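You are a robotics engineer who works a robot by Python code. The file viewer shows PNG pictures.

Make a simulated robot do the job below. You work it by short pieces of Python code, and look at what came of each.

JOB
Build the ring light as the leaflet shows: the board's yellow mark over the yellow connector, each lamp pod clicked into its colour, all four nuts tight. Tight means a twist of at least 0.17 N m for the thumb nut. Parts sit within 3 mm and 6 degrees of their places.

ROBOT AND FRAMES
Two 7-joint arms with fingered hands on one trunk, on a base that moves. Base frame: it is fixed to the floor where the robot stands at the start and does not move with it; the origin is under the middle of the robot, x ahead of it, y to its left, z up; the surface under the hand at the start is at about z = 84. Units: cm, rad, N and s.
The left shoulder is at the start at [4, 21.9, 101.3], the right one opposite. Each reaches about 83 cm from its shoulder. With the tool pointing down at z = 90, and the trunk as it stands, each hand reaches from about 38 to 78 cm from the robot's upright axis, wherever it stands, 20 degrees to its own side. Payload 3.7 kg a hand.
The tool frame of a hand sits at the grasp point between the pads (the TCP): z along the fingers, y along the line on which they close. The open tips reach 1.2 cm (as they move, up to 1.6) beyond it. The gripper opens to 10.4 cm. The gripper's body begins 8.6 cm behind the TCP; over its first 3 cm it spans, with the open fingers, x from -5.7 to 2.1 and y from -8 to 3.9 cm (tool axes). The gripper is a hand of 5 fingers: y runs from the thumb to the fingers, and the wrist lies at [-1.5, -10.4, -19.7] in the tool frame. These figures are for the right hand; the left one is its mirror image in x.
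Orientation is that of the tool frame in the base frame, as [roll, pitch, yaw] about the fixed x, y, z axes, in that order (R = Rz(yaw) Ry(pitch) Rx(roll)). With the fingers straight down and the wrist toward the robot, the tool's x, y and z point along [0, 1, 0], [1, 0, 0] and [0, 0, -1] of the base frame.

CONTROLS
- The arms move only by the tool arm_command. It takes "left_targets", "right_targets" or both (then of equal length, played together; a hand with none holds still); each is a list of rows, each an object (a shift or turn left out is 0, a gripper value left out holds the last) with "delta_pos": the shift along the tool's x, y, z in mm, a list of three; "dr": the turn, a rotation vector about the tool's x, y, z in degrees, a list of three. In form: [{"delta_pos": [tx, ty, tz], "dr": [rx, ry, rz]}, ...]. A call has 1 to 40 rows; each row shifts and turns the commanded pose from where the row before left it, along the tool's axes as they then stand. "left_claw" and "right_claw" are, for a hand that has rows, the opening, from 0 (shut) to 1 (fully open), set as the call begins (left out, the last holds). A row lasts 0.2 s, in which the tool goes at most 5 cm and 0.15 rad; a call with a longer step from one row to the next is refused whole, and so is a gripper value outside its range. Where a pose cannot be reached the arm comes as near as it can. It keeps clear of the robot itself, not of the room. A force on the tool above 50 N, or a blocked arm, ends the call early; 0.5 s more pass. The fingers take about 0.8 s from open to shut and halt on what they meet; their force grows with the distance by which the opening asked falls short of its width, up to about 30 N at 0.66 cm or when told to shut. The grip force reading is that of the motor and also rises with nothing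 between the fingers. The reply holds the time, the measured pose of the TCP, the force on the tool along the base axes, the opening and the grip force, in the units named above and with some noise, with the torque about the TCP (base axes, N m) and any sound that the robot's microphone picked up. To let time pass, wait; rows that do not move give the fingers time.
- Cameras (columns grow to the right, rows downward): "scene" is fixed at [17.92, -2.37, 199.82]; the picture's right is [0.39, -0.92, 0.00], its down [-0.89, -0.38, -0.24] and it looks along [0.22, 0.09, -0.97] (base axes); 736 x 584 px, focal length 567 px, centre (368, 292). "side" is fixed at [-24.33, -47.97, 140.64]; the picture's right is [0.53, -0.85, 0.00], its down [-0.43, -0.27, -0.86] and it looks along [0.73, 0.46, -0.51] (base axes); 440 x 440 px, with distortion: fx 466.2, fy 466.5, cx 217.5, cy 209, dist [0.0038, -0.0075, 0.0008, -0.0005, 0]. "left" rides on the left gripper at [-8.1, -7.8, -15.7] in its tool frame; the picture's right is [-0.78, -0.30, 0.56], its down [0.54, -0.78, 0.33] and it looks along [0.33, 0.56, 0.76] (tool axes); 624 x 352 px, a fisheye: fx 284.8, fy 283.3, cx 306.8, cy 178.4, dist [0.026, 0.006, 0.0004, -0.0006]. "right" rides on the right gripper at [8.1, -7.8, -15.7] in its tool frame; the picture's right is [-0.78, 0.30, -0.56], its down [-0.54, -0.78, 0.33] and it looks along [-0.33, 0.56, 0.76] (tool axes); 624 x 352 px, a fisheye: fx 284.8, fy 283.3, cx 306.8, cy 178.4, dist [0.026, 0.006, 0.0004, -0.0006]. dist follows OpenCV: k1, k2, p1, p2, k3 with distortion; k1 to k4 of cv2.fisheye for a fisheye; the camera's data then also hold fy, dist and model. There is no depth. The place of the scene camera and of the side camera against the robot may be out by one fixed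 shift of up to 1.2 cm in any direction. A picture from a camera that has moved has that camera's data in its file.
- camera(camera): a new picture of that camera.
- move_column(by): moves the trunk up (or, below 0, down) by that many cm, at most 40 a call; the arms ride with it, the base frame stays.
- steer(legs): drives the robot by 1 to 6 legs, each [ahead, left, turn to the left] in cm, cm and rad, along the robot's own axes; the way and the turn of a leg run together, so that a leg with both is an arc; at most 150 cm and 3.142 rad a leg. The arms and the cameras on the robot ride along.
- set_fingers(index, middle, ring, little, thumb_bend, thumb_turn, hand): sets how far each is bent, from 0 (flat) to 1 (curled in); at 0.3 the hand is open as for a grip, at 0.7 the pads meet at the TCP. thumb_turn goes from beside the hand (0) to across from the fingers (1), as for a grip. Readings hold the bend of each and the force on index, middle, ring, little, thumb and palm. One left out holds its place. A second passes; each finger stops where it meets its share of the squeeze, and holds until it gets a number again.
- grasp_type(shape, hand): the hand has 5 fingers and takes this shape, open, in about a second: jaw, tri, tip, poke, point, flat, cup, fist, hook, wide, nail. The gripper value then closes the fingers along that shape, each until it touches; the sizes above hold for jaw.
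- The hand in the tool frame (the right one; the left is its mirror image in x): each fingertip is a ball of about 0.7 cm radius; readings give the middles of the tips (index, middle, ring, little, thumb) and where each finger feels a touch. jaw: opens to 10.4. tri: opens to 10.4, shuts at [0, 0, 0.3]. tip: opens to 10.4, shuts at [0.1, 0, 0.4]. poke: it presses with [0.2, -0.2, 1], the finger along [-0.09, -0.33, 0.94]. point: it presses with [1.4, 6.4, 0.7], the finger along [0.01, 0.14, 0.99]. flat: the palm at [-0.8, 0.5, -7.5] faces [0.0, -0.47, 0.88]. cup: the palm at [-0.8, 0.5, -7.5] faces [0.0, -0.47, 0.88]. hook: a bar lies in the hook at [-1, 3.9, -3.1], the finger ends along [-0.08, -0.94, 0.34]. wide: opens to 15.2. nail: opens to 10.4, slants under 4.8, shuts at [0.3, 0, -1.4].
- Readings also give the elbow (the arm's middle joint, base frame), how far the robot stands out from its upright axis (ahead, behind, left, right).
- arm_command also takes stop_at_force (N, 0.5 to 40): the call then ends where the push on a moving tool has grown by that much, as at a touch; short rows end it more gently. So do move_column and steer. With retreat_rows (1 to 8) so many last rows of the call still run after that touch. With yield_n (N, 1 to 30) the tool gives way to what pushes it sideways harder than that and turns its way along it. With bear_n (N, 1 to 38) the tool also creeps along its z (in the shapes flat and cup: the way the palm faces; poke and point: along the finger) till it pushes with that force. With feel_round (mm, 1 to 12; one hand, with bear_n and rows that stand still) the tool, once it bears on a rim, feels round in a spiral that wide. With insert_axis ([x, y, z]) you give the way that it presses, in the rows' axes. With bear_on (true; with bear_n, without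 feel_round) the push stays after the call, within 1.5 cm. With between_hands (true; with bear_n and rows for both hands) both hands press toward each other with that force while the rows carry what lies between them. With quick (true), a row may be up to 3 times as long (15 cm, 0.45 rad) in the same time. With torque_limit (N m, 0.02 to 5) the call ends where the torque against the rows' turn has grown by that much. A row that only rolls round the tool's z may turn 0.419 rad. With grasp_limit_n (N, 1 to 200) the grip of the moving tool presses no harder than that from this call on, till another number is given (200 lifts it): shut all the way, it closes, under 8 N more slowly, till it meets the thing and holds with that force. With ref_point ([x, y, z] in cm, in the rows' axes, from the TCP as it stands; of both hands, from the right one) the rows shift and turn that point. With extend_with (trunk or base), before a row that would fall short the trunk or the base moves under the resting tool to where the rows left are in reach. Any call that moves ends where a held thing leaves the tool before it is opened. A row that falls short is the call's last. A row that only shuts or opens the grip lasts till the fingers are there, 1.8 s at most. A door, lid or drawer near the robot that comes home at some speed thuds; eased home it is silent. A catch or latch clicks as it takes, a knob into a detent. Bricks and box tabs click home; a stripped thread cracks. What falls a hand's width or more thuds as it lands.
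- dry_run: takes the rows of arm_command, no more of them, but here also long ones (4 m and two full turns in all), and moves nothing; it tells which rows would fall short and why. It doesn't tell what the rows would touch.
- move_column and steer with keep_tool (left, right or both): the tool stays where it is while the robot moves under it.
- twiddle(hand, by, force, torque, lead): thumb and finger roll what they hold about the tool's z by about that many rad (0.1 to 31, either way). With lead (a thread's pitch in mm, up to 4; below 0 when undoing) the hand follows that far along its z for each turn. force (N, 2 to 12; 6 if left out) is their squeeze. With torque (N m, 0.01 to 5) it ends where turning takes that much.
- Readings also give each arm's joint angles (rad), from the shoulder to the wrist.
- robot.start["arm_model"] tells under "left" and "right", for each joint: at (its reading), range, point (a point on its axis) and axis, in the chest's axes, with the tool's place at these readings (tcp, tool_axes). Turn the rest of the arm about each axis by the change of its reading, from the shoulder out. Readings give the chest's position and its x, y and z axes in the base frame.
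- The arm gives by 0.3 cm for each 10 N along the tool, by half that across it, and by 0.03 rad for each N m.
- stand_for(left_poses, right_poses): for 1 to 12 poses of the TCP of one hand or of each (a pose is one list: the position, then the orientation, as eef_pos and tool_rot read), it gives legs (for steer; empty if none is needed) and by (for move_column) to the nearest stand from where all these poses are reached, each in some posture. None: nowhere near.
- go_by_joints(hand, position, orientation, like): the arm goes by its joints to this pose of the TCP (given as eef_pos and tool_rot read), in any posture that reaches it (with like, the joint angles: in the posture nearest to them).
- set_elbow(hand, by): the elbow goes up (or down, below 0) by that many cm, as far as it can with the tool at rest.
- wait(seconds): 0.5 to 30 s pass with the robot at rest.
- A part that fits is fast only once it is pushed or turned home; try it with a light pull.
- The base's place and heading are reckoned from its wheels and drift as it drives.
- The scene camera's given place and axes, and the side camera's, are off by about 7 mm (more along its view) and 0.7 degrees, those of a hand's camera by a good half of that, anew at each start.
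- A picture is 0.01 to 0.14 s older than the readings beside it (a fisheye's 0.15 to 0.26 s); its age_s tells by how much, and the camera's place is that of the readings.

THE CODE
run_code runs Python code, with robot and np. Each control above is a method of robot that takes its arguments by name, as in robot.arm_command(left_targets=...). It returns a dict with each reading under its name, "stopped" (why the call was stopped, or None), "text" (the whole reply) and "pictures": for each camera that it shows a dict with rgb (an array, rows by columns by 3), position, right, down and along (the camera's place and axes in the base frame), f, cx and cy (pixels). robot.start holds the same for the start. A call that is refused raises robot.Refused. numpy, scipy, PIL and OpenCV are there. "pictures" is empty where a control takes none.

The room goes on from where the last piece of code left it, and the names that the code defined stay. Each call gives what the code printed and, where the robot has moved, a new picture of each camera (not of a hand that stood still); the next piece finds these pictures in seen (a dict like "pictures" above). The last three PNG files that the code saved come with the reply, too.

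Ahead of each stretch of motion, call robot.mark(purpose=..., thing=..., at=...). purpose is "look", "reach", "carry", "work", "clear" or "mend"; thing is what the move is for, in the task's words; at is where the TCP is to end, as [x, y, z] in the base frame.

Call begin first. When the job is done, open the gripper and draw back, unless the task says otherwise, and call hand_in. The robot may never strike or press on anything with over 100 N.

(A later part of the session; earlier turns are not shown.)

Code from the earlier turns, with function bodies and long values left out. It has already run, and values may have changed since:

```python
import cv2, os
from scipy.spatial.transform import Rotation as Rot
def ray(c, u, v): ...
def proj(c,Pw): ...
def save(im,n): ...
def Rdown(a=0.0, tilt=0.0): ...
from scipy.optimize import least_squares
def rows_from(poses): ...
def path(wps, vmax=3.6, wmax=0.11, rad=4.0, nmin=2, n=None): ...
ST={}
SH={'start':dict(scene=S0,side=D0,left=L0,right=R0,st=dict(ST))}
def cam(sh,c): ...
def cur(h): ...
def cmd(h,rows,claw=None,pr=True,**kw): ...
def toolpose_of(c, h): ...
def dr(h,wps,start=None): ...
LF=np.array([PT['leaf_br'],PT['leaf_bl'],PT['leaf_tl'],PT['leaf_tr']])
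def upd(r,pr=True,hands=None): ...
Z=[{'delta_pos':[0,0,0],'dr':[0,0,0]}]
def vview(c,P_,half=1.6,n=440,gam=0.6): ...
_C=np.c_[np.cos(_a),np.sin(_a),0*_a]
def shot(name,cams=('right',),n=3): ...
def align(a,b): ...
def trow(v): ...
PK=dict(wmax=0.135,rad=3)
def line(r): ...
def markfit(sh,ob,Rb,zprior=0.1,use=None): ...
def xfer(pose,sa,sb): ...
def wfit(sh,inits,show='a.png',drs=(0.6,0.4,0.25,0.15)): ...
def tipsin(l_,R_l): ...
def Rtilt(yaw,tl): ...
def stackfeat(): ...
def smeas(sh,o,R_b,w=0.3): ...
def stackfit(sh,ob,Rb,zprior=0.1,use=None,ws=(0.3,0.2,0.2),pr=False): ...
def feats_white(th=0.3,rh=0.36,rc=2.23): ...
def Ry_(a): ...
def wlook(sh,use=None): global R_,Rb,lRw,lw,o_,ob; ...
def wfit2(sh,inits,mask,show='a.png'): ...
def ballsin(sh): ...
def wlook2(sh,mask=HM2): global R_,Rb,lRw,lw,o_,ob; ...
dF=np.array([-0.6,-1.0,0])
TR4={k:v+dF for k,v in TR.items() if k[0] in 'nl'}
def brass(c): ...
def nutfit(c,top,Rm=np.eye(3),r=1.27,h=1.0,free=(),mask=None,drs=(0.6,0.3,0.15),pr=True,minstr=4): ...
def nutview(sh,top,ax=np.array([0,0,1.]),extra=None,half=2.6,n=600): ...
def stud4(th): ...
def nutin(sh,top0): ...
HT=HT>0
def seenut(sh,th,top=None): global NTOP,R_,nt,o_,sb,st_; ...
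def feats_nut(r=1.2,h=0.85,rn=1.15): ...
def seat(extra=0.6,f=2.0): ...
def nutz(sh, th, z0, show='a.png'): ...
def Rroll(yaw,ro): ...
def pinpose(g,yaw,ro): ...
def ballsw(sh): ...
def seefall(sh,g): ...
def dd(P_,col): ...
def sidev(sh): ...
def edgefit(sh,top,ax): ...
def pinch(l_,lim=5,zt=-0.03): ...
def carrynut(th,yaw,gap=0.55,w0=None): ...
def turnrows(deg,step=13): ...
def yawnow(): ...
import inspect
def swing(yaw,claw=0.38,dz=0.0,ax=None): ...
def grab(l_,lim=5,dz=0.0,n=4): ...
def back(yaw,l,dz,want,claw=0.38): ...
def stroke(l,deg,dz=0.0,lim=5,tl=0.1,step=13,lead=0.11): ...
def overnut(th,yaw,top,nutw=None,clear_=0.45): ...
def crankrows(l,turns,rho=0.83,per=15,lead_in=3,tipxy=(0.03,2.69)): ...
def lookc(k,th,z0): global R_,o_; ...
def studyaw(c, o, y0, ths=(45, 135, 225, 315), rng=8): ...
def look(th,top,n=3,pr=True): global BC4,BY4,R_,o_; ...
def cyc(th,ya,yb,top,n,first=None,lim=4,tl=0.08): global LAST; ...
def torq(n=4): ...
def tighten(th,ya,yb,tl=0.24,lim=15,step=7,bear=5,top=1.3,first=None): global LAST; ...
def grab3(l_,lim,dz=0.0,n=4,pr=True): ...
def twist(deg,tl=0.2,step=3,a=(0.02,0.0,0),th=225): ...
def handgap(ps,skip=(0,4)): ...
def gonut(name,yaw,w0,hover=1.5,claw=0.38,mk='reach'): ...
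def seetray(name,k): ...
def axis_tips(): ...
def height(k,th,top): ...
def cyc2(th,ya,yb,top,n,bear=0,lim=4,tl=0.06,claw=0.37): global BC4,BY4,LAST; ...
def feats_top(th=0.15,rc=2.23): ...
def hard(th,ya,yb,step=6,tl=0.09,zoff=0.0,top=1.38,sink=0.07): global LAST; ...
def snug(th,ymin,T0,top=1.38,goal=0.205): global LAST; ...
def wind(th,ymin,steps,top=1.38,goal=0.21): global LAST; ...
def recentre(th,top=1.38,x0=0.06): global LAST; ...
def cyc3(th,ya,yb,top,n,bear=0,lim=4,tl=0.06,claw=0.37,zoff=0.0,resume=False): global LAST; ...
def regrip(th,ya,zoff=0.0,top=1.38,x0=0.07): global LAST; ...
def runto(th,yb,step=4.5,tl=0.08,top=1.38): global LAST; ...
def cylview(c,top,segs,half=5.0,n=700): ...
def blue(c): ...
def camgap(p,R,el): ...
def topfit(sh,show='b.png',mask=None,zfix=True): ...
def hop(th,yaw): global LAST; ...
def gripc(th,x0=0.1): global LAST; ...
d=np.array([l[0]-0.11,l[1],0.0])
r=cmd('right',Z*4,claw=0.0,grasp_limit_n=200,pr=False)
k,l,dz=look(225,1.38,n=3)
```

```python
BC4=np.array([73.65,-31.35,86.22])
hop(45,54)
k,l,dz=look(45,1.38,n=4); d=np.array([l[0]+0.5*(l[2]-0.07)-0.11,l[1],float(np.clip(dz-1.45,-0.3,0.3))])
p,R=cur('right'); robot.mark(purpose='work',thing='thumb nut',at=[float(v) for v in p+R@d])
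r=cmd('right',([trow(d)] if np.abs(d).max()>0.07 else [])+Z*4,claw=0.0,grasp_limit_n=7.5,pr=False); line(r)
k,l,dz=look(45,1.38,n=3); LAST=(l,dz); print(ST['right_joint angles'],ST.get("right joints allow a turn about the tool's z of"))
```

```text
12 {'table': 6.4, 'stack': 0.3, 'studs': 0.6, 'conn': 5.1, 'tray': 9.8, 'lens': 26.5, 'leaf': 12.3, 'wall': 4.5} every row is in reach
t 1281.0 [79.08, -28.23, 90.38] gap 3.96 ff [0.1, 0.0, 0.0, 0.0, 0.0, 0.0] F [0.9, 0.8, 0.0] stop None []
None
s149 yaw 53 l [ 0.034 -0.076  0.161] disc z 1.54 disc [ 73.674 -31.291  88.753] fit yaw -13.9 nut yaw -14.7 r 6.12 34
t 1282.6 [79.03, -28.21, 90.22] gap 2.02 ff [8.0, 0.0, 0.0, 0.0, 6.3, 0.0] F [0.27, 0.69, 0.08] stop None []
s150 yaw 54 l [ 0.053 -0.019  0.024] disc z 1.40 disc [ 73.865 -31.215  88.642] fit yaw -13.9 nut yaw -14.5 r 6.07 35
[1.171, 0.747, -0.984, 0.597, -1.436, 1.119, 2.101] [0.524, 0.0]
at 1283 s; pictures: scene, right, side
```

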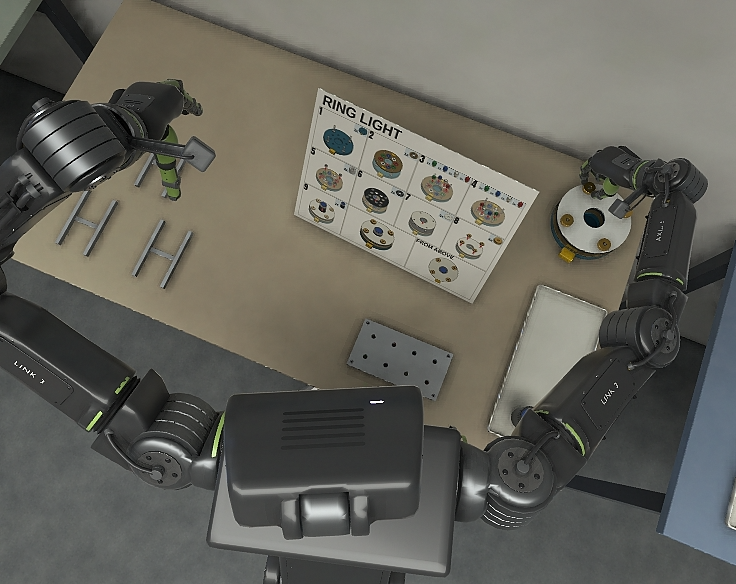

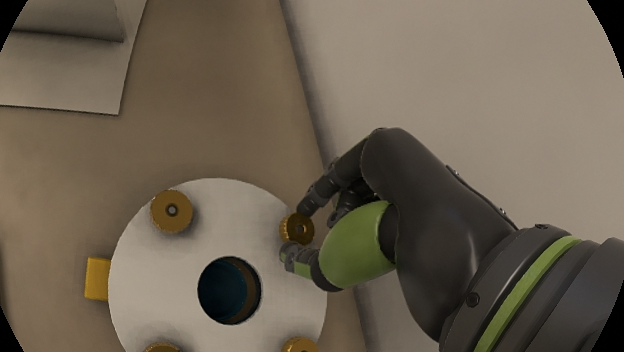

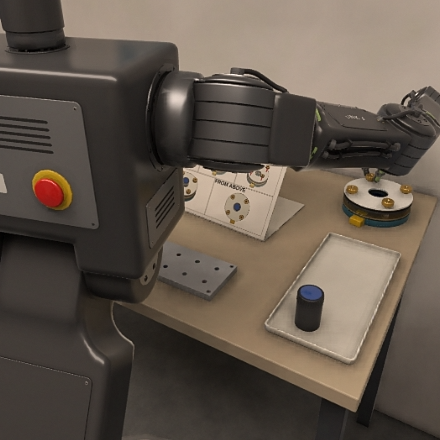

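```python
r=cmd('right',Z*4,claw=0.0,grasp_limit_n=200,pr=False); line(r); print(r['right_fingertips'][0],r['right_fingertips'][4],r.get('right_touch'))
k,l,dz=look(45,1.38,n=3); LAST=(l,dz)
if -0.04<l[0]+0.5*(l[2]-0.07)<0.26: T=wind(45,19,[(10,1.5),(8,1.5),(4,1.3),(4,1.3),(4,1.3),(4,1.3)],goal=0.2)
print(ST['right_joint angles'])
```

```text
t 1283.6 [78.97, -28.3, 90.23] gap 1.61 ff [28.9, 0.1, 0.1, 0.0, 27.2, 0.0] F [-0.5, 1.95, 0.0] stop None []
[-0.07, 1.64, 0.39] [-0.09, -1.58, 0.18] [[-0.02, 1.26, 0.4], None, None, None, [0.04, -1.08, 0.14]]
s151 yaw 54 l [0.032 0.011 0.059] disc z 1.44 disc [ 73.69  -31.288  88.714] fit yaw -13.9 nut yaw -14.7 r 6.09 35
+10.0 yaw 43.7 [0.08, 0.09] mean 0.085 tips x -0.07 -0.09 ff 28.4 [4.22, -0.11, 0.09] l [0.2   0.047] dz 1.43 disc [ 73.782 -31.353] -13.9  []
+8.0 yaw 35.7 [0.12, 0.15] mean 0.135 tips x -0.07 0.06 ff 29.0 [3.5, 0.44, -0.38] l [0.126 0.084] dz 1.51 disc [ 73.7  -31.27] -13.9  []
+4.0 yaw 31.8 [0.18, 0.19, 0.21, 0.19] mean 0.193 tips x -0.07 -0.02 ff 29.9 [2.74, 1.59, -0.09] l [0.095 0.066] dz 1.49 disc [ 73.699 -31.258] -13.9  []
+4.0 yaw 27.9 [0.21, 0.21, 0.28, 0.22] mean 0.230 tips x -0.03 -0.12 ff 30.3 [2.49, 2.55, 0.07] l [0.084 0.05 ] dz 1.43 disc [ 73.702 -31.392] -13.9  []
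[1.098, 0.911, -1.098, 1.012, -1.716, 0.859, 2.902]
at 1293 s; pictures: scene, right, side, a.png
```

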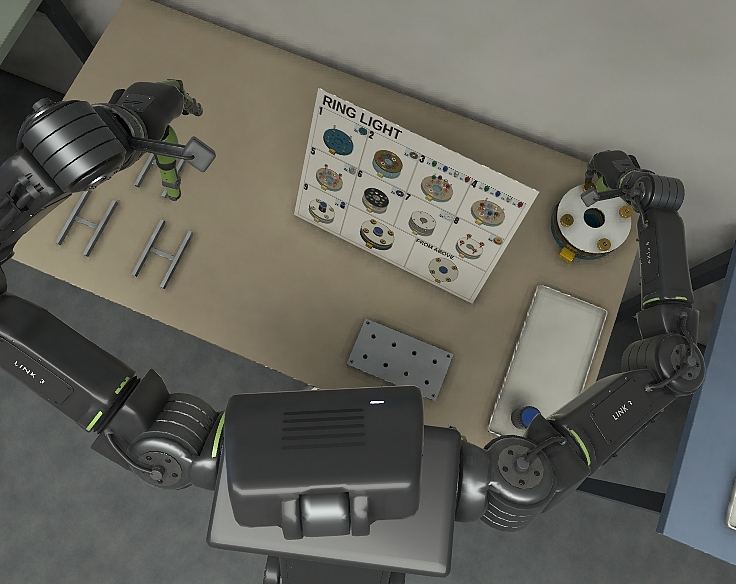

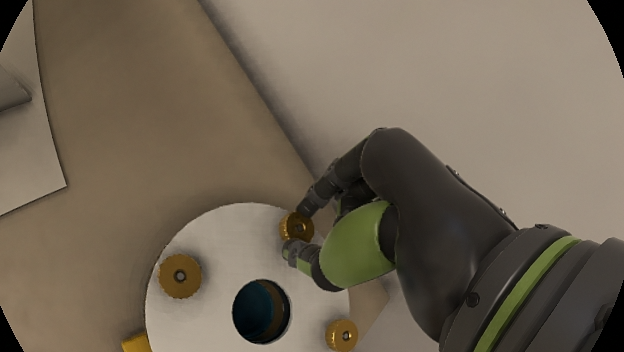

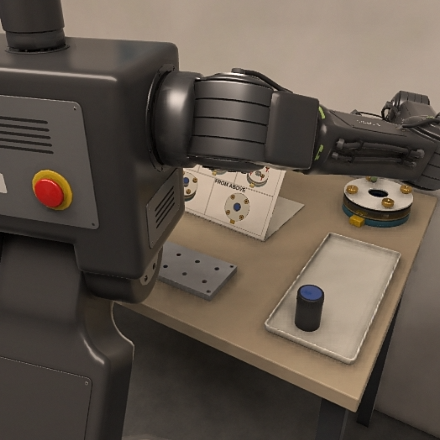

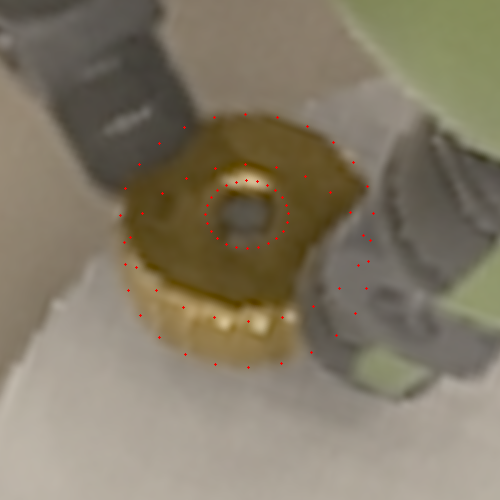

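```python
import os,glob
print([k for k in SH if not k.startswith('s')][:40]); print(sorted(glob.glob('*.png'))[:60])
p,R=cur('right'); g=np.r_[TR4['lens'][:2],90.3]
for y_ in (40,55,70,85,100):
    print(y_,dr('right',[(p+[0,0,4],Rdown(35)),(np.array([52,-32,95.5]),Rdown((40+y_)/2+8)),(g+[0,0,3.5],Rdown(y_)),(g,Rdown(y_)),(g+[0,0,4],Rdown(y_))])[:200])
c=shot('e0',cams=('left','scene','right'),n=6)
def leafview(c,Q,a0,a1,b0,b1,W=1400):
    H=int(W*(b1-b0)*np.linalg.norm(Q[3]-Q[0])/((a1-a0)*np.linalg.norm(Q[1]-Q[0]))); a=np.linspace(a1,a0,W); b=np.linspace(b1,b0,H)
    X=Q[0]+a[None,:,None]*(Q[1]-Q[0])+b[:,None,None]*(Q[3]-Q[0]); uv=proj(c,X).astype(np.float32)
    return np.clip(cv2.remap(c.get('f32',c['rgb'].astype(np.float32)),uv[...,0],uv[...,1],cv2.INTER_CUBIC),0,255).astype(np.uint8)
save(leafview(cam('e0','scene'),LF+dF,0,1,0,0.62),'a.png')
```

```text
['overbase', 'nearbase', 'inbase', 'gripbase', 'liftbase', 'wide', 'wide2', 'wide3', 'wide4', 'wide5', 'carry0', 'board1', 'board2', 'board3', 'board4', 'board5', 'board6', 'board7', 'board8', 'board9', 'board10', 'board11', 'fell', 'pre1', 'pre2', 'pre3', 'board12', 'board13', 'board14', 'board15', 'board16', 'board17', 'board18', 'board19', 'board20', 'board21', 'board22', 'board23', 'board24', 'board25']
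['a.png', 'b.png', 'c.png', 'd.png', 'r.png', 's.png']
40 right hand would fall short: row 3, 4, 5 (row 3: joint 4, 7 at its end (1 is at the shoulder); short by 8.2 cm and 0.052 rad; the last pose is in reach with the trunk moved by -25.0 cm; with extend_wi
55 right hand would fall short: row 3, 4, 5 (row 3: joint 4 at its end (1 is at the shoulder); short by 4.4 cm and 0.0 rad; the last pose is in reach with the trunk moved by -25.0 cm; with extend_with th
70 right hand would fall short: row 3, 5 (row 3: joint 4 at its end (1 is at the shoulder); short by 1.0 cm and 0.0 rad; the last pose is in reach with the trunk moved by -20.0 cm; with extend_with the r
85 every row is in reach
100 every row is in reach
at 1293 s; pictures: scene, side, a.png
```

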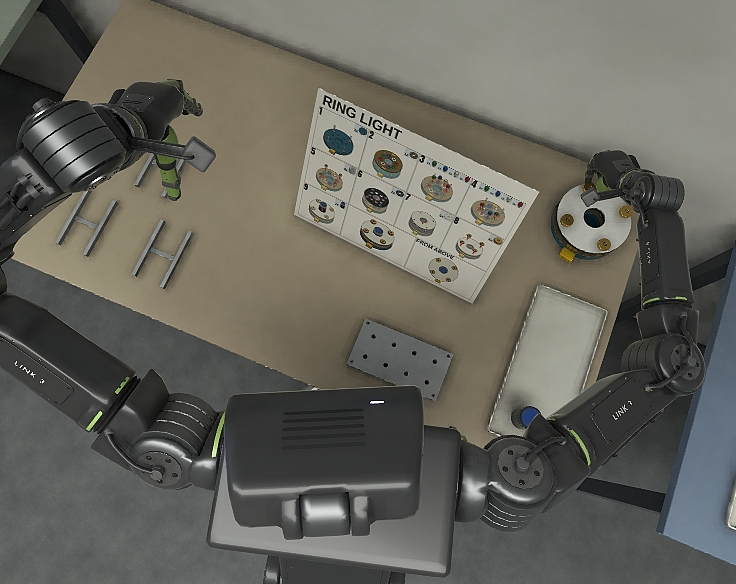

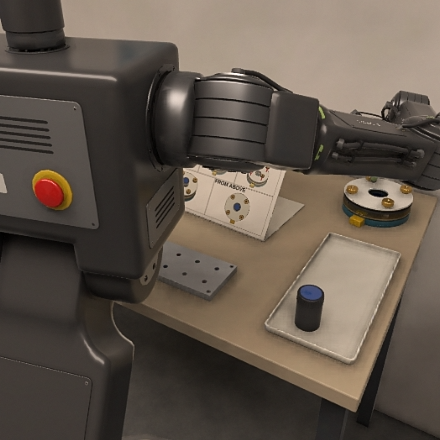

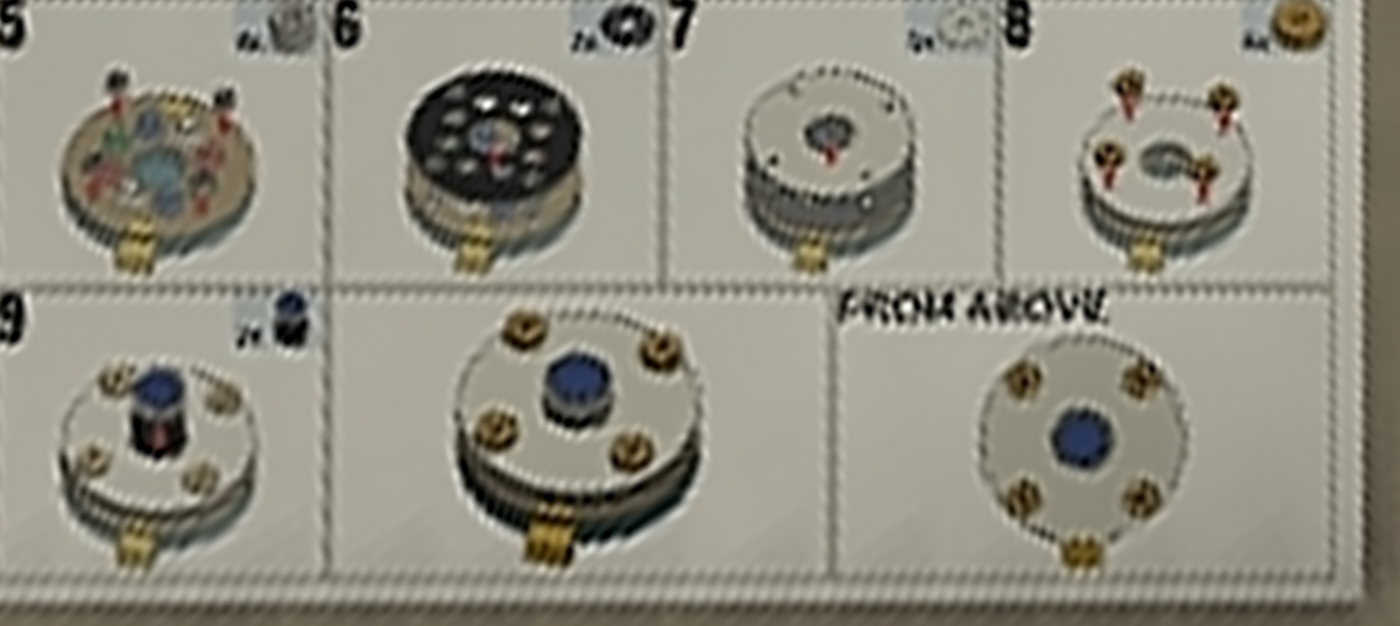

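```python
p,R=cur('right'); p1=p+[-1.5,-0.5,4.6]
w=[(p+[0,0,2.4],R),(p1,Rdown(38))]; ps=path([(p,R)]+w,vmax=2.2,wmax=0.12,rad=1.0)
robot.mark(purpose='clear',thing='thumb nut',at=[float(v) for v in p1])
r=cmd('right',Z*2+rows_from(ps),claw=0.4,pr=False); line(r)
g=np.r_[TR4['lens'][:2],92.9]; Rt=Rdown(92)
robot.mark(purpose='reach',thing='lens',at=[float(v) for v in g])
r=upd(robot.grasp_type(shape='tri',hand='right'),False); line(r)
p,R=cur('right'); w=[(np.array([54,-33,95.5]),Rdown(72)),(g+[1.5,0,1.6],Rt),(g,Rt)]
ps=path([(p,R)]+w,**PK); hg=handgap(ps); t=robot.dry_run(right_targets=rows_from(ps+[(g-[0,0,2.6],Rt)]))['text'].split('\n')[0]; print(len(ps),hg,t)
assert hg['leaf']>3 and t.startswith('every')
r=cmd('right',rows_from(ps)+Z,claw=0.62,pr=False); line(r); print(r['right_fingertips'],r['right_joint angles'],r['right_elbow'],yawnow())
c=shot('e1',n=4); save(cylview(c,TR4['lens'],[(0,1.59),(0,2.05),(6.65,2.05)]),'a.png')
```

```text
t 1295.8 [77.41, -28.78, 94.87] gap 4.3 ff [0.0, 0.1, 0.0, 0.0, 0.1, 0.0] F [-0.2, -0.3, -0.2] stop None []
t 1296.7 [77.41, -28.77, 94.86] gap 9.67 ff [0.0, 0.0, 0.0, 0.0, 0.1, 0.0] F [0.6, -0.2, -0.1] stop None []
17 {'table': 9.2, 'stack': 5.0, 'studs': 3.6, 'conn': 8.5, 'tray': 6.6, 'lens': 0.8, 'leaf': 9.3, 'wall': 6.4} every row is in reach
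t 1301.2 [30.56, -31.5, 93.18] gap 6.46 ff [0.1, 0.1, 0.0, 0.1, 0.0, 0.0] F [-0.6, -0.8, 0.0] stop None []
[[0.73, 4.02, 0.48], [-0.86, 3.91, 0.33], [-2.53, -0.66, -5.46], [-3.62, -0.76, -6.09], [0.0, -3.99, 0.22]] [0.784, 2.143, -1.524, 2.419, -0.878, 0.679, 1.484] [13.8, -52.76, 132.7] 91.86772709868181
at 1301 s; pictures: scene, right, side, a.png
```

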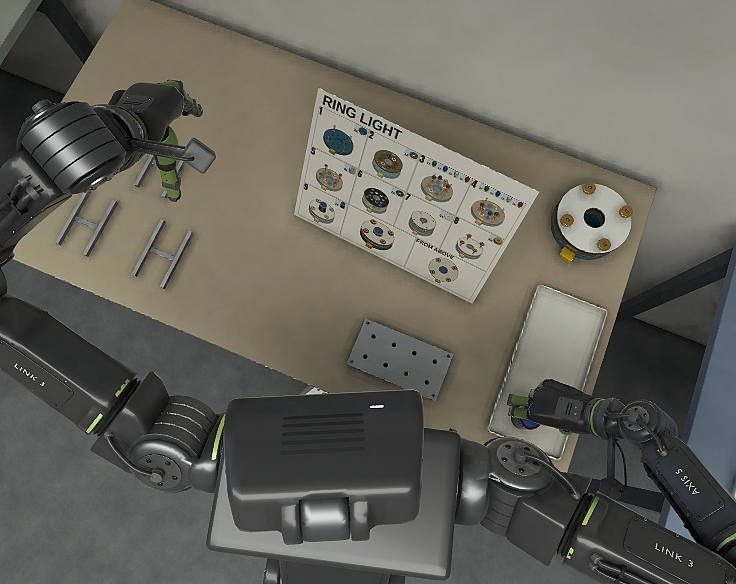

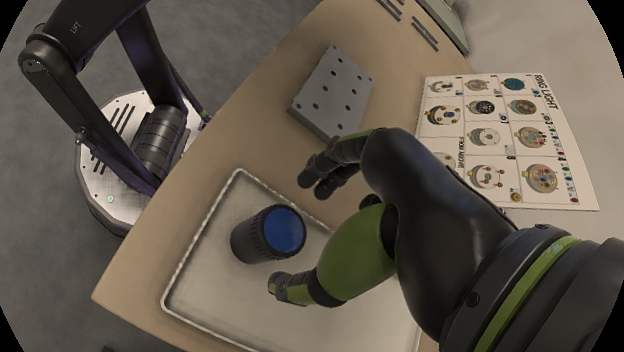

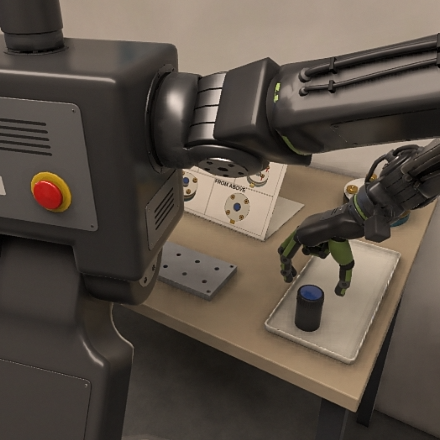

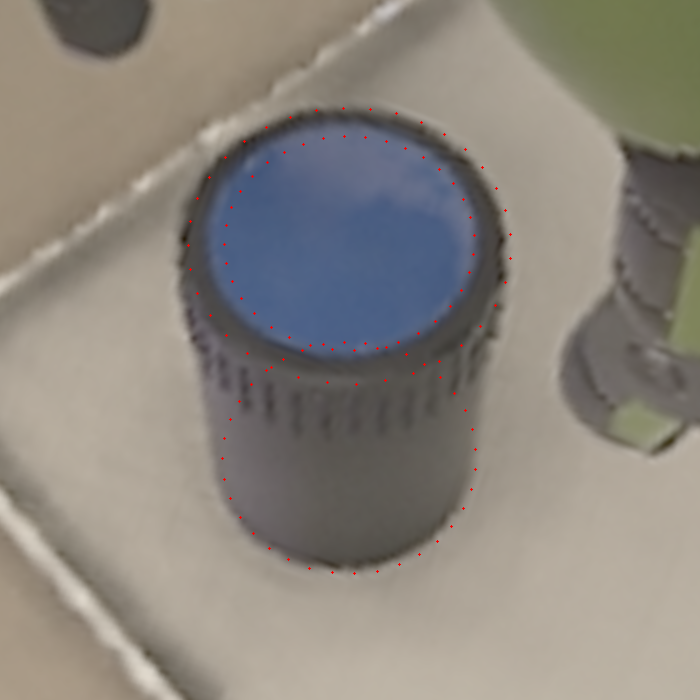

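```python
from scipy.ndimage import map_coordinates, gaussian_filter
def lensfit(c,top,ax=np.array([0,0,1.]),r=2.05,h=6.65,free=('x','y'),mask=None,rng=(5,3,2),bottom=True,show=None,rb=1.66,pr=True):
    # ax points from the bottom to the top; silhouette of the barrel plus the edge of the blue glass
    im=c.get('f32',c['rgb']).astype(np.float32); g=gaussian_filter(im.mean(2),0.5); bl=gaussian_filter(im[...,2]-im[...,0],0.5)
    top=np.array(top,float); ax=np.array(ax,float); par=dict(r=r,h=h,rb=rb); C=c['position']
    for R_px in rng:
        Rm=align(np.array([0,0,1.]),ax); v=Rm.T@(C-top); az=np.arctan2(v[1],v[0]); ca=np.arccos(par['r']/np.hypot(v[0],v[1])); S=[]
        cir=lambda a,z,rr: top+Rm@np.array([rr*np.cos(a),rr*np.sin(a),z])
        for a in np.linspace(az+ca,az+2*np.pi-ca,36): S.append((cir(a,0,par['r']),cir(a,0,par['r']+0.1),0))
        if bottom:
            for a in np.linspace(az-ca,az+ca,30): S.append((cir(a,-par['h'],par['r']),cir(a,-par['h'],par['r']+0.1),0))
        for a in (az+ca,az-ca):
            for z in np.linspace(-0.4,-(par['h']-0.3 if bottom in (True,False) and bottom else 2.0),16): S.append((cir(a,z,par['r']),cir(a,z,par['r']+0.1),0))
        for a in np.linspace(0,2*np.pi,40,endpoint=False): S.append((cir(a,0,par['rb']),cir(a,0,par['rb']+0.1),1))
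        E=[]
        for P0,P1,kind in S:
            u0,u1=proj(c,np.array([P0,P1])); n_=(u1-u0)/np.linalg.norm(u1-u0); s=np.arange(-R_px-1,R_px+1.01,0.25); U=u0+s[:,None]*n_
            if U[:,1].max()>350 or U[:,1].min()<1: continue
            if mask is not None and mask[np.round(U[:,1]).astype(int),np.round(U[:,0]).astype(int)].any(): continue
            f=map_coordinates(g if kind==0 else -bl,[U[:,1],U[:,0]],order=1); d=f[6:]-f[:-6]; j=np.argmax(d)
            if d[j]<8 or j in (0,len(d)-1): continue
            w_=np.clip(d-0.7*d[j],0,None)*(np.abs(np.arange(len(d))-j)<6); E.append((u0+n_*((s[3:-3]*w_).sum()/w_.sum()),kind))
        e=np.array([x[0] for x in E]); kd=np.array([x[1] for x in E]); D=ray(c,e[:,0],e[:,1])
        def unp(x):
            q=dict(zip(free,x)); t_=top+Rm@[q.get('x',0),q.get('y',0),q.get('z',0)+q.get('H',0)]; RR=Rm@Rot.from_rotvec([q.get('a',0),q.get('b',0),0]).as_matrix()
            return t_,RR,dict(r=par['r']+q.get('r',0),h=par['h']+q.get('h',0)+q.get('H',0),rb=par['rb']+q.get('rb',0))
        def res(x):
            t_,RR,pp=unp(x); pc=RR.T@(C-t_); dl=D@RR; s0=-pc[2]/dl[:,2]; s1=(-pp['h']-pc[2])/dl[:,2]; sm=np.clip(-(dl[:,:2]@pc[:2])/(dl[:,:2]**2).sum(1),s0,s1)
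            return np.where(kd==0,np.linalg.norm(pc[:2]+dl[:,:2]*sm[:,None],axis=1)-pp['r'],np.linalg.norm(pc[:2]+dl[:,:2]*s0[:,None],axis=1)-pp['rb'])
        s_=least_squares(res,np.zeros(len(free)),loss='cauchy',f_scale=0.04); top,RR,par=unp(s_.x); ax=RR[:,2]
    if pr: print('lens',top,ax,{k:round(float(v),3) for k,v in par.items()},'med %.3f'%np.median(np.abs(s_.fun)),len(e))
    if show:
        x0,y0=np.maximum(e.min(0).astype(int)-30,0); x1,y1=e.max(0).astype(int)+30; sc_=int(900/max(x1-x0,y1-y0))
        I=np.clip(255*(np.clip(cv2.resize(im[y0:y1,x0:x1],None,fx=sc_,fy=sc_,interpolation=cv2.INTER_CUBIC),0,255)/255.)**0.6,0,255).astype(np.uint8)
        for p_,r_ in zip(e,s_.fun): cv2.circle(I,(int((p_[0]-x0+.5)*sc_),int((p_[1]-y0+.5)*sc_)),2,(0,255,0) if abs(r_)<0.04 else (255,0,0),-1)
        save(I,show)
    return top,ax,par
for k in ('c1','c2','d1','d2','e1'):
    t_,ax_,pp=lensfit(cam(k,'right'),[30.25,-31.15,91.0],free=('x','y','H','r','rb'),rng=(7,4,2),show='a.png' if k=='e1' else None)
pc,Rc=toolpose_of(SH['e1']['right'],'right'); LL=Rc.T@(t_-pc); LP=pp; print(LL,pc)
```

```text
lens [ 30.345 -31.015  90.888] [0. 0. 1.] {'r': 2.076, 'h': 6.538, 'rb': 1.701} med 0.020 138
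lens [ 30.276 -30.984  90.898] [0. 0. 1.] {'r': 2.093, 'h': 6.548, 'rb': 1.717} med 0.022 138
lens [ 30.314 -31.243  90.931] [0. 0. 1.] {'r': 2.075, 'h': 6.581, 'rb': 1.714} med 0.016 138
lens [ 30.319 -30.978  90.897] [0. 0. 1.] {'r': 2.09, 'h': 6.547, 'rb': 1.713} med 0.024 138
lens [ 30.279 -30.965  90.924] [0. 0. 1.] {'r': 2.085, 'h': 6.574, 'rb': 1.708} med 0.019 138
[0.217 0.301 2.227] [ 30.524 -31.253  93.15 ]
at 1301 s; pictures: a.png
```

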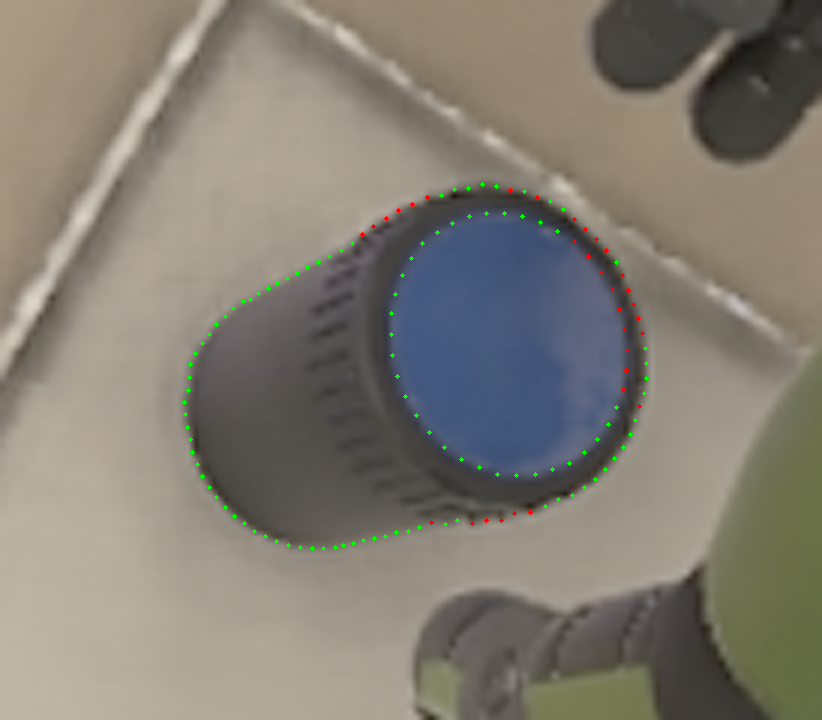

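```python
d=LL-np.array([0.03,0.05,-0.6]); p,R=cur('right'); robot.mark(purpose='reach',thing='lens',at=[float(v) for v in p+R@d])
rows=[trow([d[0]*0.4,d[1]*0.4,d[2]*0.15]),trow([d[0]*0.5,d[1]*0.5,d[2]*0.35]),trow([d[0]*0.1,d[1]*0.1,d[2]*0.35]),trow([0,0,d[2]*0.15])]
r=cmd('right',rows+Z,pr=False); line(r); print(r.get('right_touch'))
c=shot('e2',n=3); pc,Rc=toolpose_of(SH['e2']['right'],'right')
ML=HT.copy(); 
t_,ax_,pp=lensfit(c,pc+Rc@[0.03,0.05,-0.6],r=2.085,h=6.55,rb=1.71,free=('x','y','z'),rng=(6,3,2),show='a.png'); LL=Rc.T@(t_-pc); print(LL)
```

```text
t 1302.3 [30.08, -31.08, 90.06] gap 6.46 ff [0.1, 0.0, 0.0, 0.1, 0.0, 0.0] F [-0.5, 0.0, -1.0] stop None []
None
lens [ 30.17 -31.04  90.67] [0. 0. 1.] {'r': 2.085, 'h': 6.55, 'rb': 1.71} med 0.021 136
[ 0.038  0.016 -0.602]
at 1302 s; pictures: scene, right, side, a.png
```

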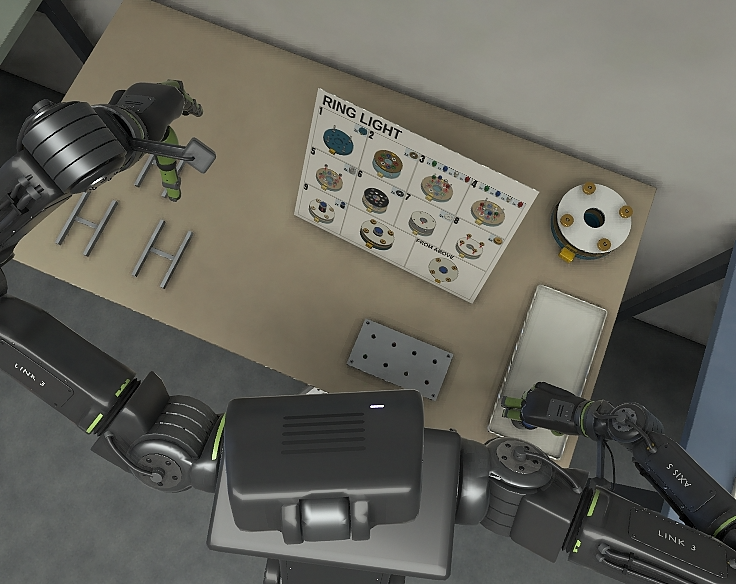

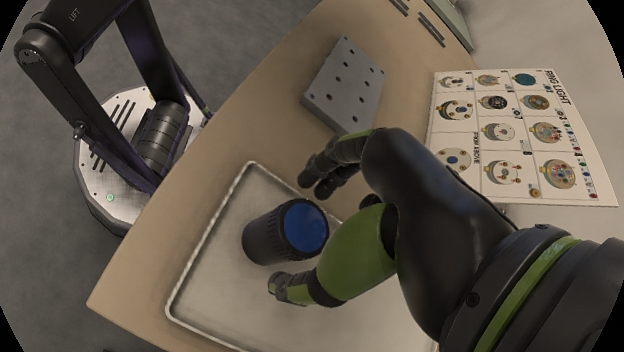

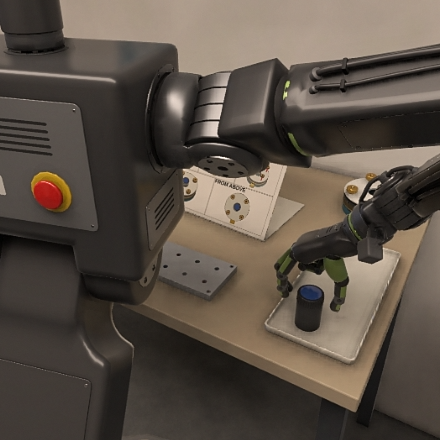

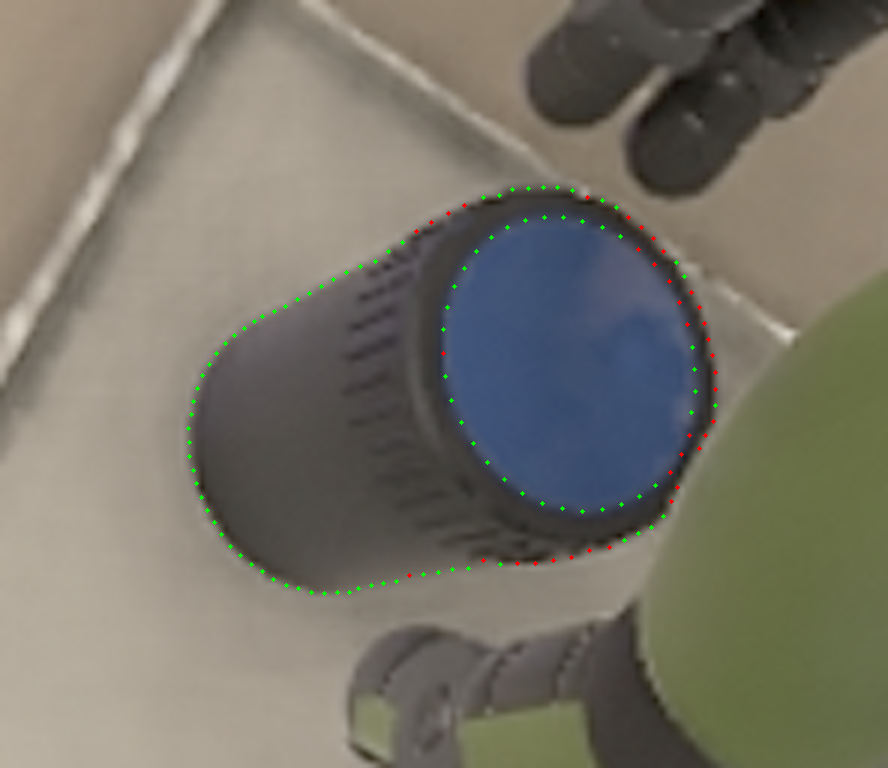

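```python
r=cmd('right',Z*6,claw=0.0,grasp_limit_n=7.8,pr=False); line(r); print(r['right_fingertips'],r.get('right_touch'))
ff=r['right_finger forces']; assert ff[0]>1.5 and ff[1]>1.5 and ff[4]>4 and r['right_finger_gap']>3.0
p,R=cur('right'); Rt=Rdown(62); LL=np.array([0.02,0.03,-0.6]); pt=np.r_[BC4[:2],88.75+0.75]-Rt@(LL+[0,0,6.55])
w=[(p+[0.3,0,3.5],R),(np.array([50,-32,97.0]),Rdown(80)),(np.r_[pt[0]-2.0,pt[1],97.8],Rt),(pt+[0,0,1.0],Rt),(pt,Rt)]
ps=path([(p,R)]+w,vmax=3.2,wmax=0.11,rad=2.5); hg=handgap(ps[1:]); t=robot.dry_run(right_targets=rows_from(ps+[(pt-[0,0,4.6],Rt)]))['text'].split('\n')[0]; print(len(ps),hg,t)
gp=min(np.hypot(max(np.linalg.norm((q_+R_t@LL-stud4(th))[:2])-3.3,0),max(q_[2]-5.95-90.15,0)) for q_,R_t in ps for th in (45,135,225,315)); print('nut gap',gp)
assert hg['leaf']>3 and t.startswith('every') and gp>0.7
robot.mark(purpose='carry',thing='lens',at=[float(v) for v in pt])
r=cmd('right',Z+rows_from(ps)+Z*2,claw=0.0,grasp_limit_n=11,pr=False); line(r); print(r['right_fingertips'],r.get('right_touch'),r['right_joint angles'])
c=shot('e3',n=5)
```

```text
t 1304.9 [30.09, -31.06, 90.11] gap 3.45 ff [3.8, 4.0, 0.0, 0.1, 7.4, 0.1] F [-0.13, 0.1, -0.1] stop None []
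[[0.92, 2.38, 0.37], [-0.95, 2.4, 0.41], [-2.52, -0.63, -6.39], [-3.63, -0.57, -6.85], [-0.03, -2.64, 0.38]] [[0.59, 1.9, 0.44], [-0.74, 1.81, 0.4], None, None, [0.09, -2.15, 0.32]]
19 {'table': 6.9, 'stack': 5.6, 'studs': 5.0, 'conn': 10.7, 'tray': 4.3, 'lens': -0.2, 'leaf': 12.0, 'wall': 9.8} every row is in reach
nut gap 1.5624541349726488
t 1310.0 [73.69, -31.09, 95.69] gap 3.45 ff [5.2, 5.6, 0.1, 0.0, 10.1, 0.0] F [-0.06, -0.11, -1.75] stop None []
[[0.98, 2.24, 0.37], [-0.91, 2.34, 0.39], [-2.44, -0.34, -6.56], [-3.67, -0.53, -7.12], [0.13, -2.59, 0.36]] [[0.77, 1.89, 0.44], [-0.68, 1.98, 0.41], None, None, [0.1, -2.07, 0.31]] [1.103, 0.986, -0.908, 0.97, -1.391, 1.258, 2.135]
at 1310 s; pictures: scene, right, side
```

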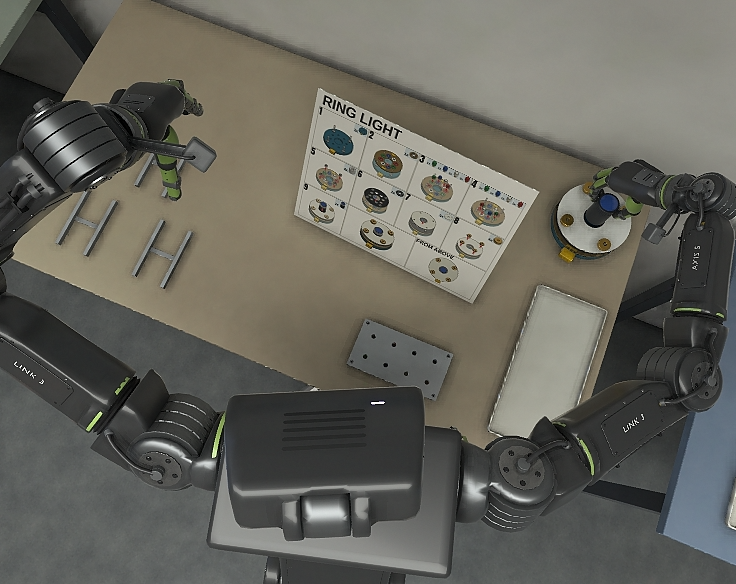

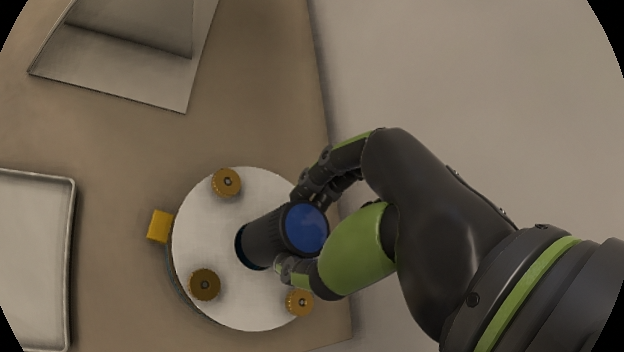

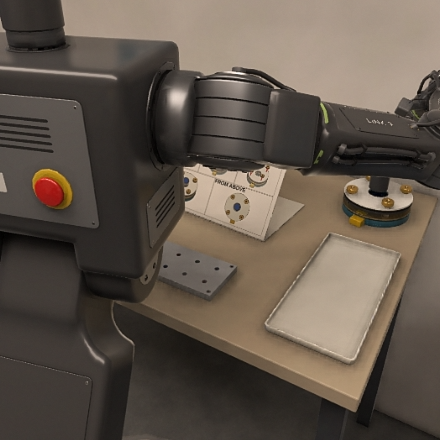

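```python
c=cam('e3','right'); pc,Rc=toolpose_of(SH['e3']['right'],'right')
MF=np.zeros((352,624),np.uint8)
cv2.fillPoly(MF,[np.array([[270,256],[285,251],[318,256],[330,222],[360,205],[400,200],[420,300],[330,305],[275,285]]),np.array([[287,203],[292,178],[330,145],[380,125],[400,200],[335,205],[322,207],[305,200]])],1); MF=MF>0
for fr in (('x','y','z'),('x','y','z','a','b')):
    t_,ax_,pp=lensfit(c,pc+Rc@LL,r=2.085,h=6.55,rb=1.71,free=fr,mask=MF,rng=(4,3,2),show='a.png')
    print(Rc.T@(t_-pc),Rc.T@ax_,'bottom',t_-6.55*ax_)
M2=MF.copy().astype(np.uint8); cv2.fillPoly(M2,[np.array([[243,222],[288,200],[335,205],[335,260],[262,270],[246,255]])],1); M2=(M2>0)|HT
o_,R_=topfit('e3',mask=M2)
bt=t_-6.55*ax_; print('miss world',o_-bt)
im,to,a=vview(c,o_+[0,0,0.5],half=4.0,n=700,gam=0.5)
for P_,col in ((_C[::2]*2.23+o_,(0,255,0)),(_C[::2]*2.085@align(np.array([0,0,1.]),ax_).T+bt,(255,0,0))):
    for u in to(P_): cv2.circle(im,(int(u[0]),int(u[1])),1,col,-1)
save(im,'c.png')
```

```text
lens [ 73.783 -31.043  96.556] [0. 0. 1.] {'r': 2.085, 'h': 6.55, 'rb': 1.71} med 0.012 42
[-0.003 -0.037 -0.811] [-0.004  0.004 -1.   ] bottom [ 73.783 -31.043  90.006]
lens [ 73.441 -31.184  97.007] [0.085 0.04  0.996] {'r': 2.085, 'h': 6.55, 'rb': 1.71} med 0.019 72
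[ 0.232 -0.32  -1.265] [-0.06   0.079 -0.995] bottom [ 72.887 -31.443  90.486]
top [ 73.701 -31.202  88.863] 0.009 113 118
miss world [ 0.814  0.241 -1.623]
at 1310 s; pictures: a.png, b.png, c.png
```

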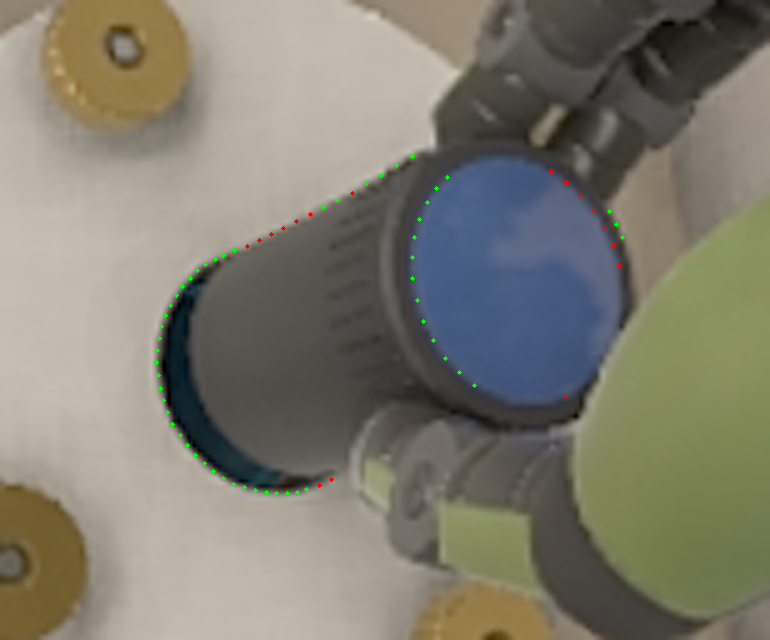

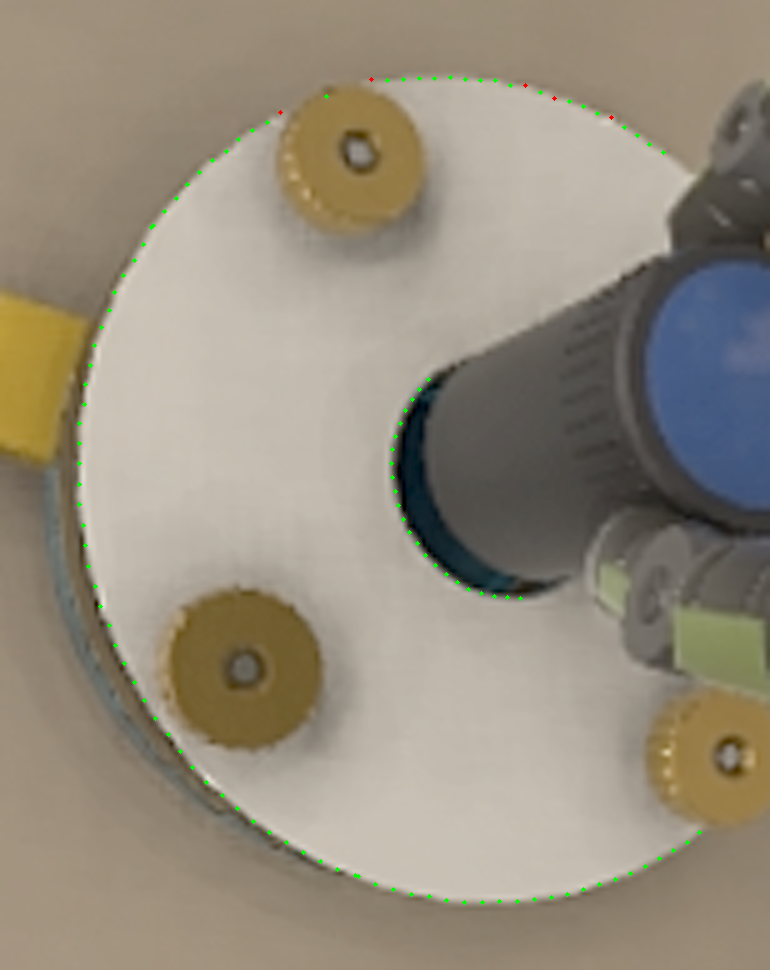

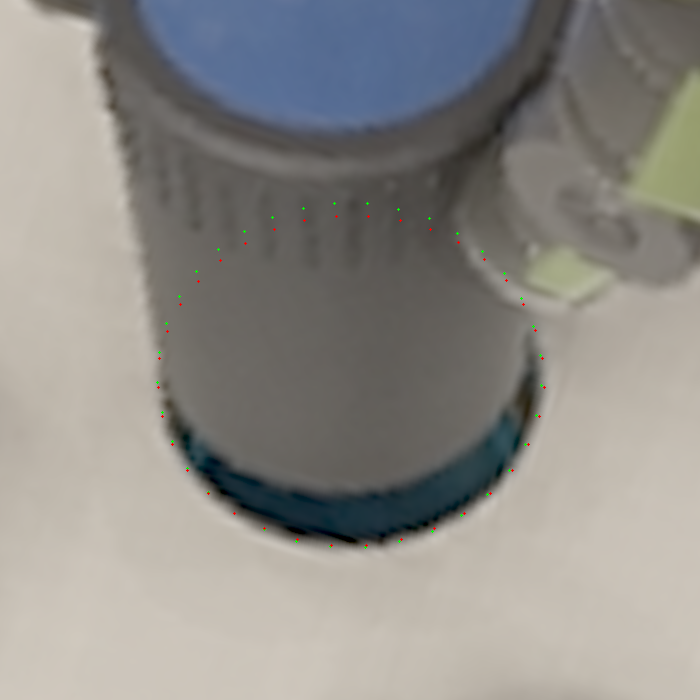

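```python
src=inspect.getsource(lensfit).replace("cir(a,-par['h'],par['r']+0.1),0))","cir(a,-par['h'],par['r']+0.1),2))").replace("np.linspace(az-ca,az+ca,30)","np.linspace(az-ca*0.7,az+ca*0.7,30)").replace("g if kind==0 else -bl","g if kind==0 else (-bl if kind==1 else -g)").replace("np.where(kd==0,","np.where(kd!=1,").replace("def lensfit","def lensfit2").replace("par['h']-0.3 if","par['h']-1.2 if"); exec(src)
for fr in (('x','y'),('x','y','z'),('x','y','a','b')):
    t_,ax_,pp=lensfit2(c,pc+Rc@[0.02,0.0,-0.62],r=2.085,h=6.55,rb=1.71,free=fr,mask=MF,rng=(3,2,1.5),show='a.png'); bt=t_-6.55*ax_
    print(Rc.T@(t_-pc),Rc.T@ax_,'bottom',bt,'miss world',o_-bt)
im,to,a=vview(c,o_+[0,0,0.5],half=4.0,n=700,gam=0.5)
for P_,col in ((_C[::2]*2.23+o_,(0,255,0)),(_C[::2]*2.085@align(np.array([0,0,1.]),ax_).T+bt,(255,0,0))):
    for u in to(P_): cv2.circle(im,(int(u[0]),int(u[1])),1,col,-1)
save(im,'c.png')
```

```text
lens [ 73.796 -31.046  96.365] [0. 0. 1.] {'r': 2.085, 'h': 6.55, 'rb': 1.71} med 0.018 72
[-0.015 -0.036 -0.62 ] [-0.004  0.004 -1.   ] bottom [ 73.796 -31.046  89.815] miss world [-0.095 -0.155 -0.952]
lens [ 73.625 -31.119  96.792] [0. 0. 1.] {'r': 2.085, 'h': 6.55, 'rb': 1.71} med 0.008 64
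[ 0.101 -0.178 -1.049] [-0.004  0.004 -1.   ] bottom [ 73.625 -31.119  90.242] miss world [ 0.076 -0.083 -1.38 ]
lens [ 73.883 -31.002  96.365] [0.017 0.01  1.   ] {'r': 2.085, 'h': 6.55, 'rb': 1.71} med 0.008 75
[-0.071  0.045 -0.62 ] [-0.014  0.021 -1.   ] bottom [ 73.772 -31.068  89.816] miss world [-0.07  -0.134 -0.953]
at 1310 s; pictures: a.png, c.png
```

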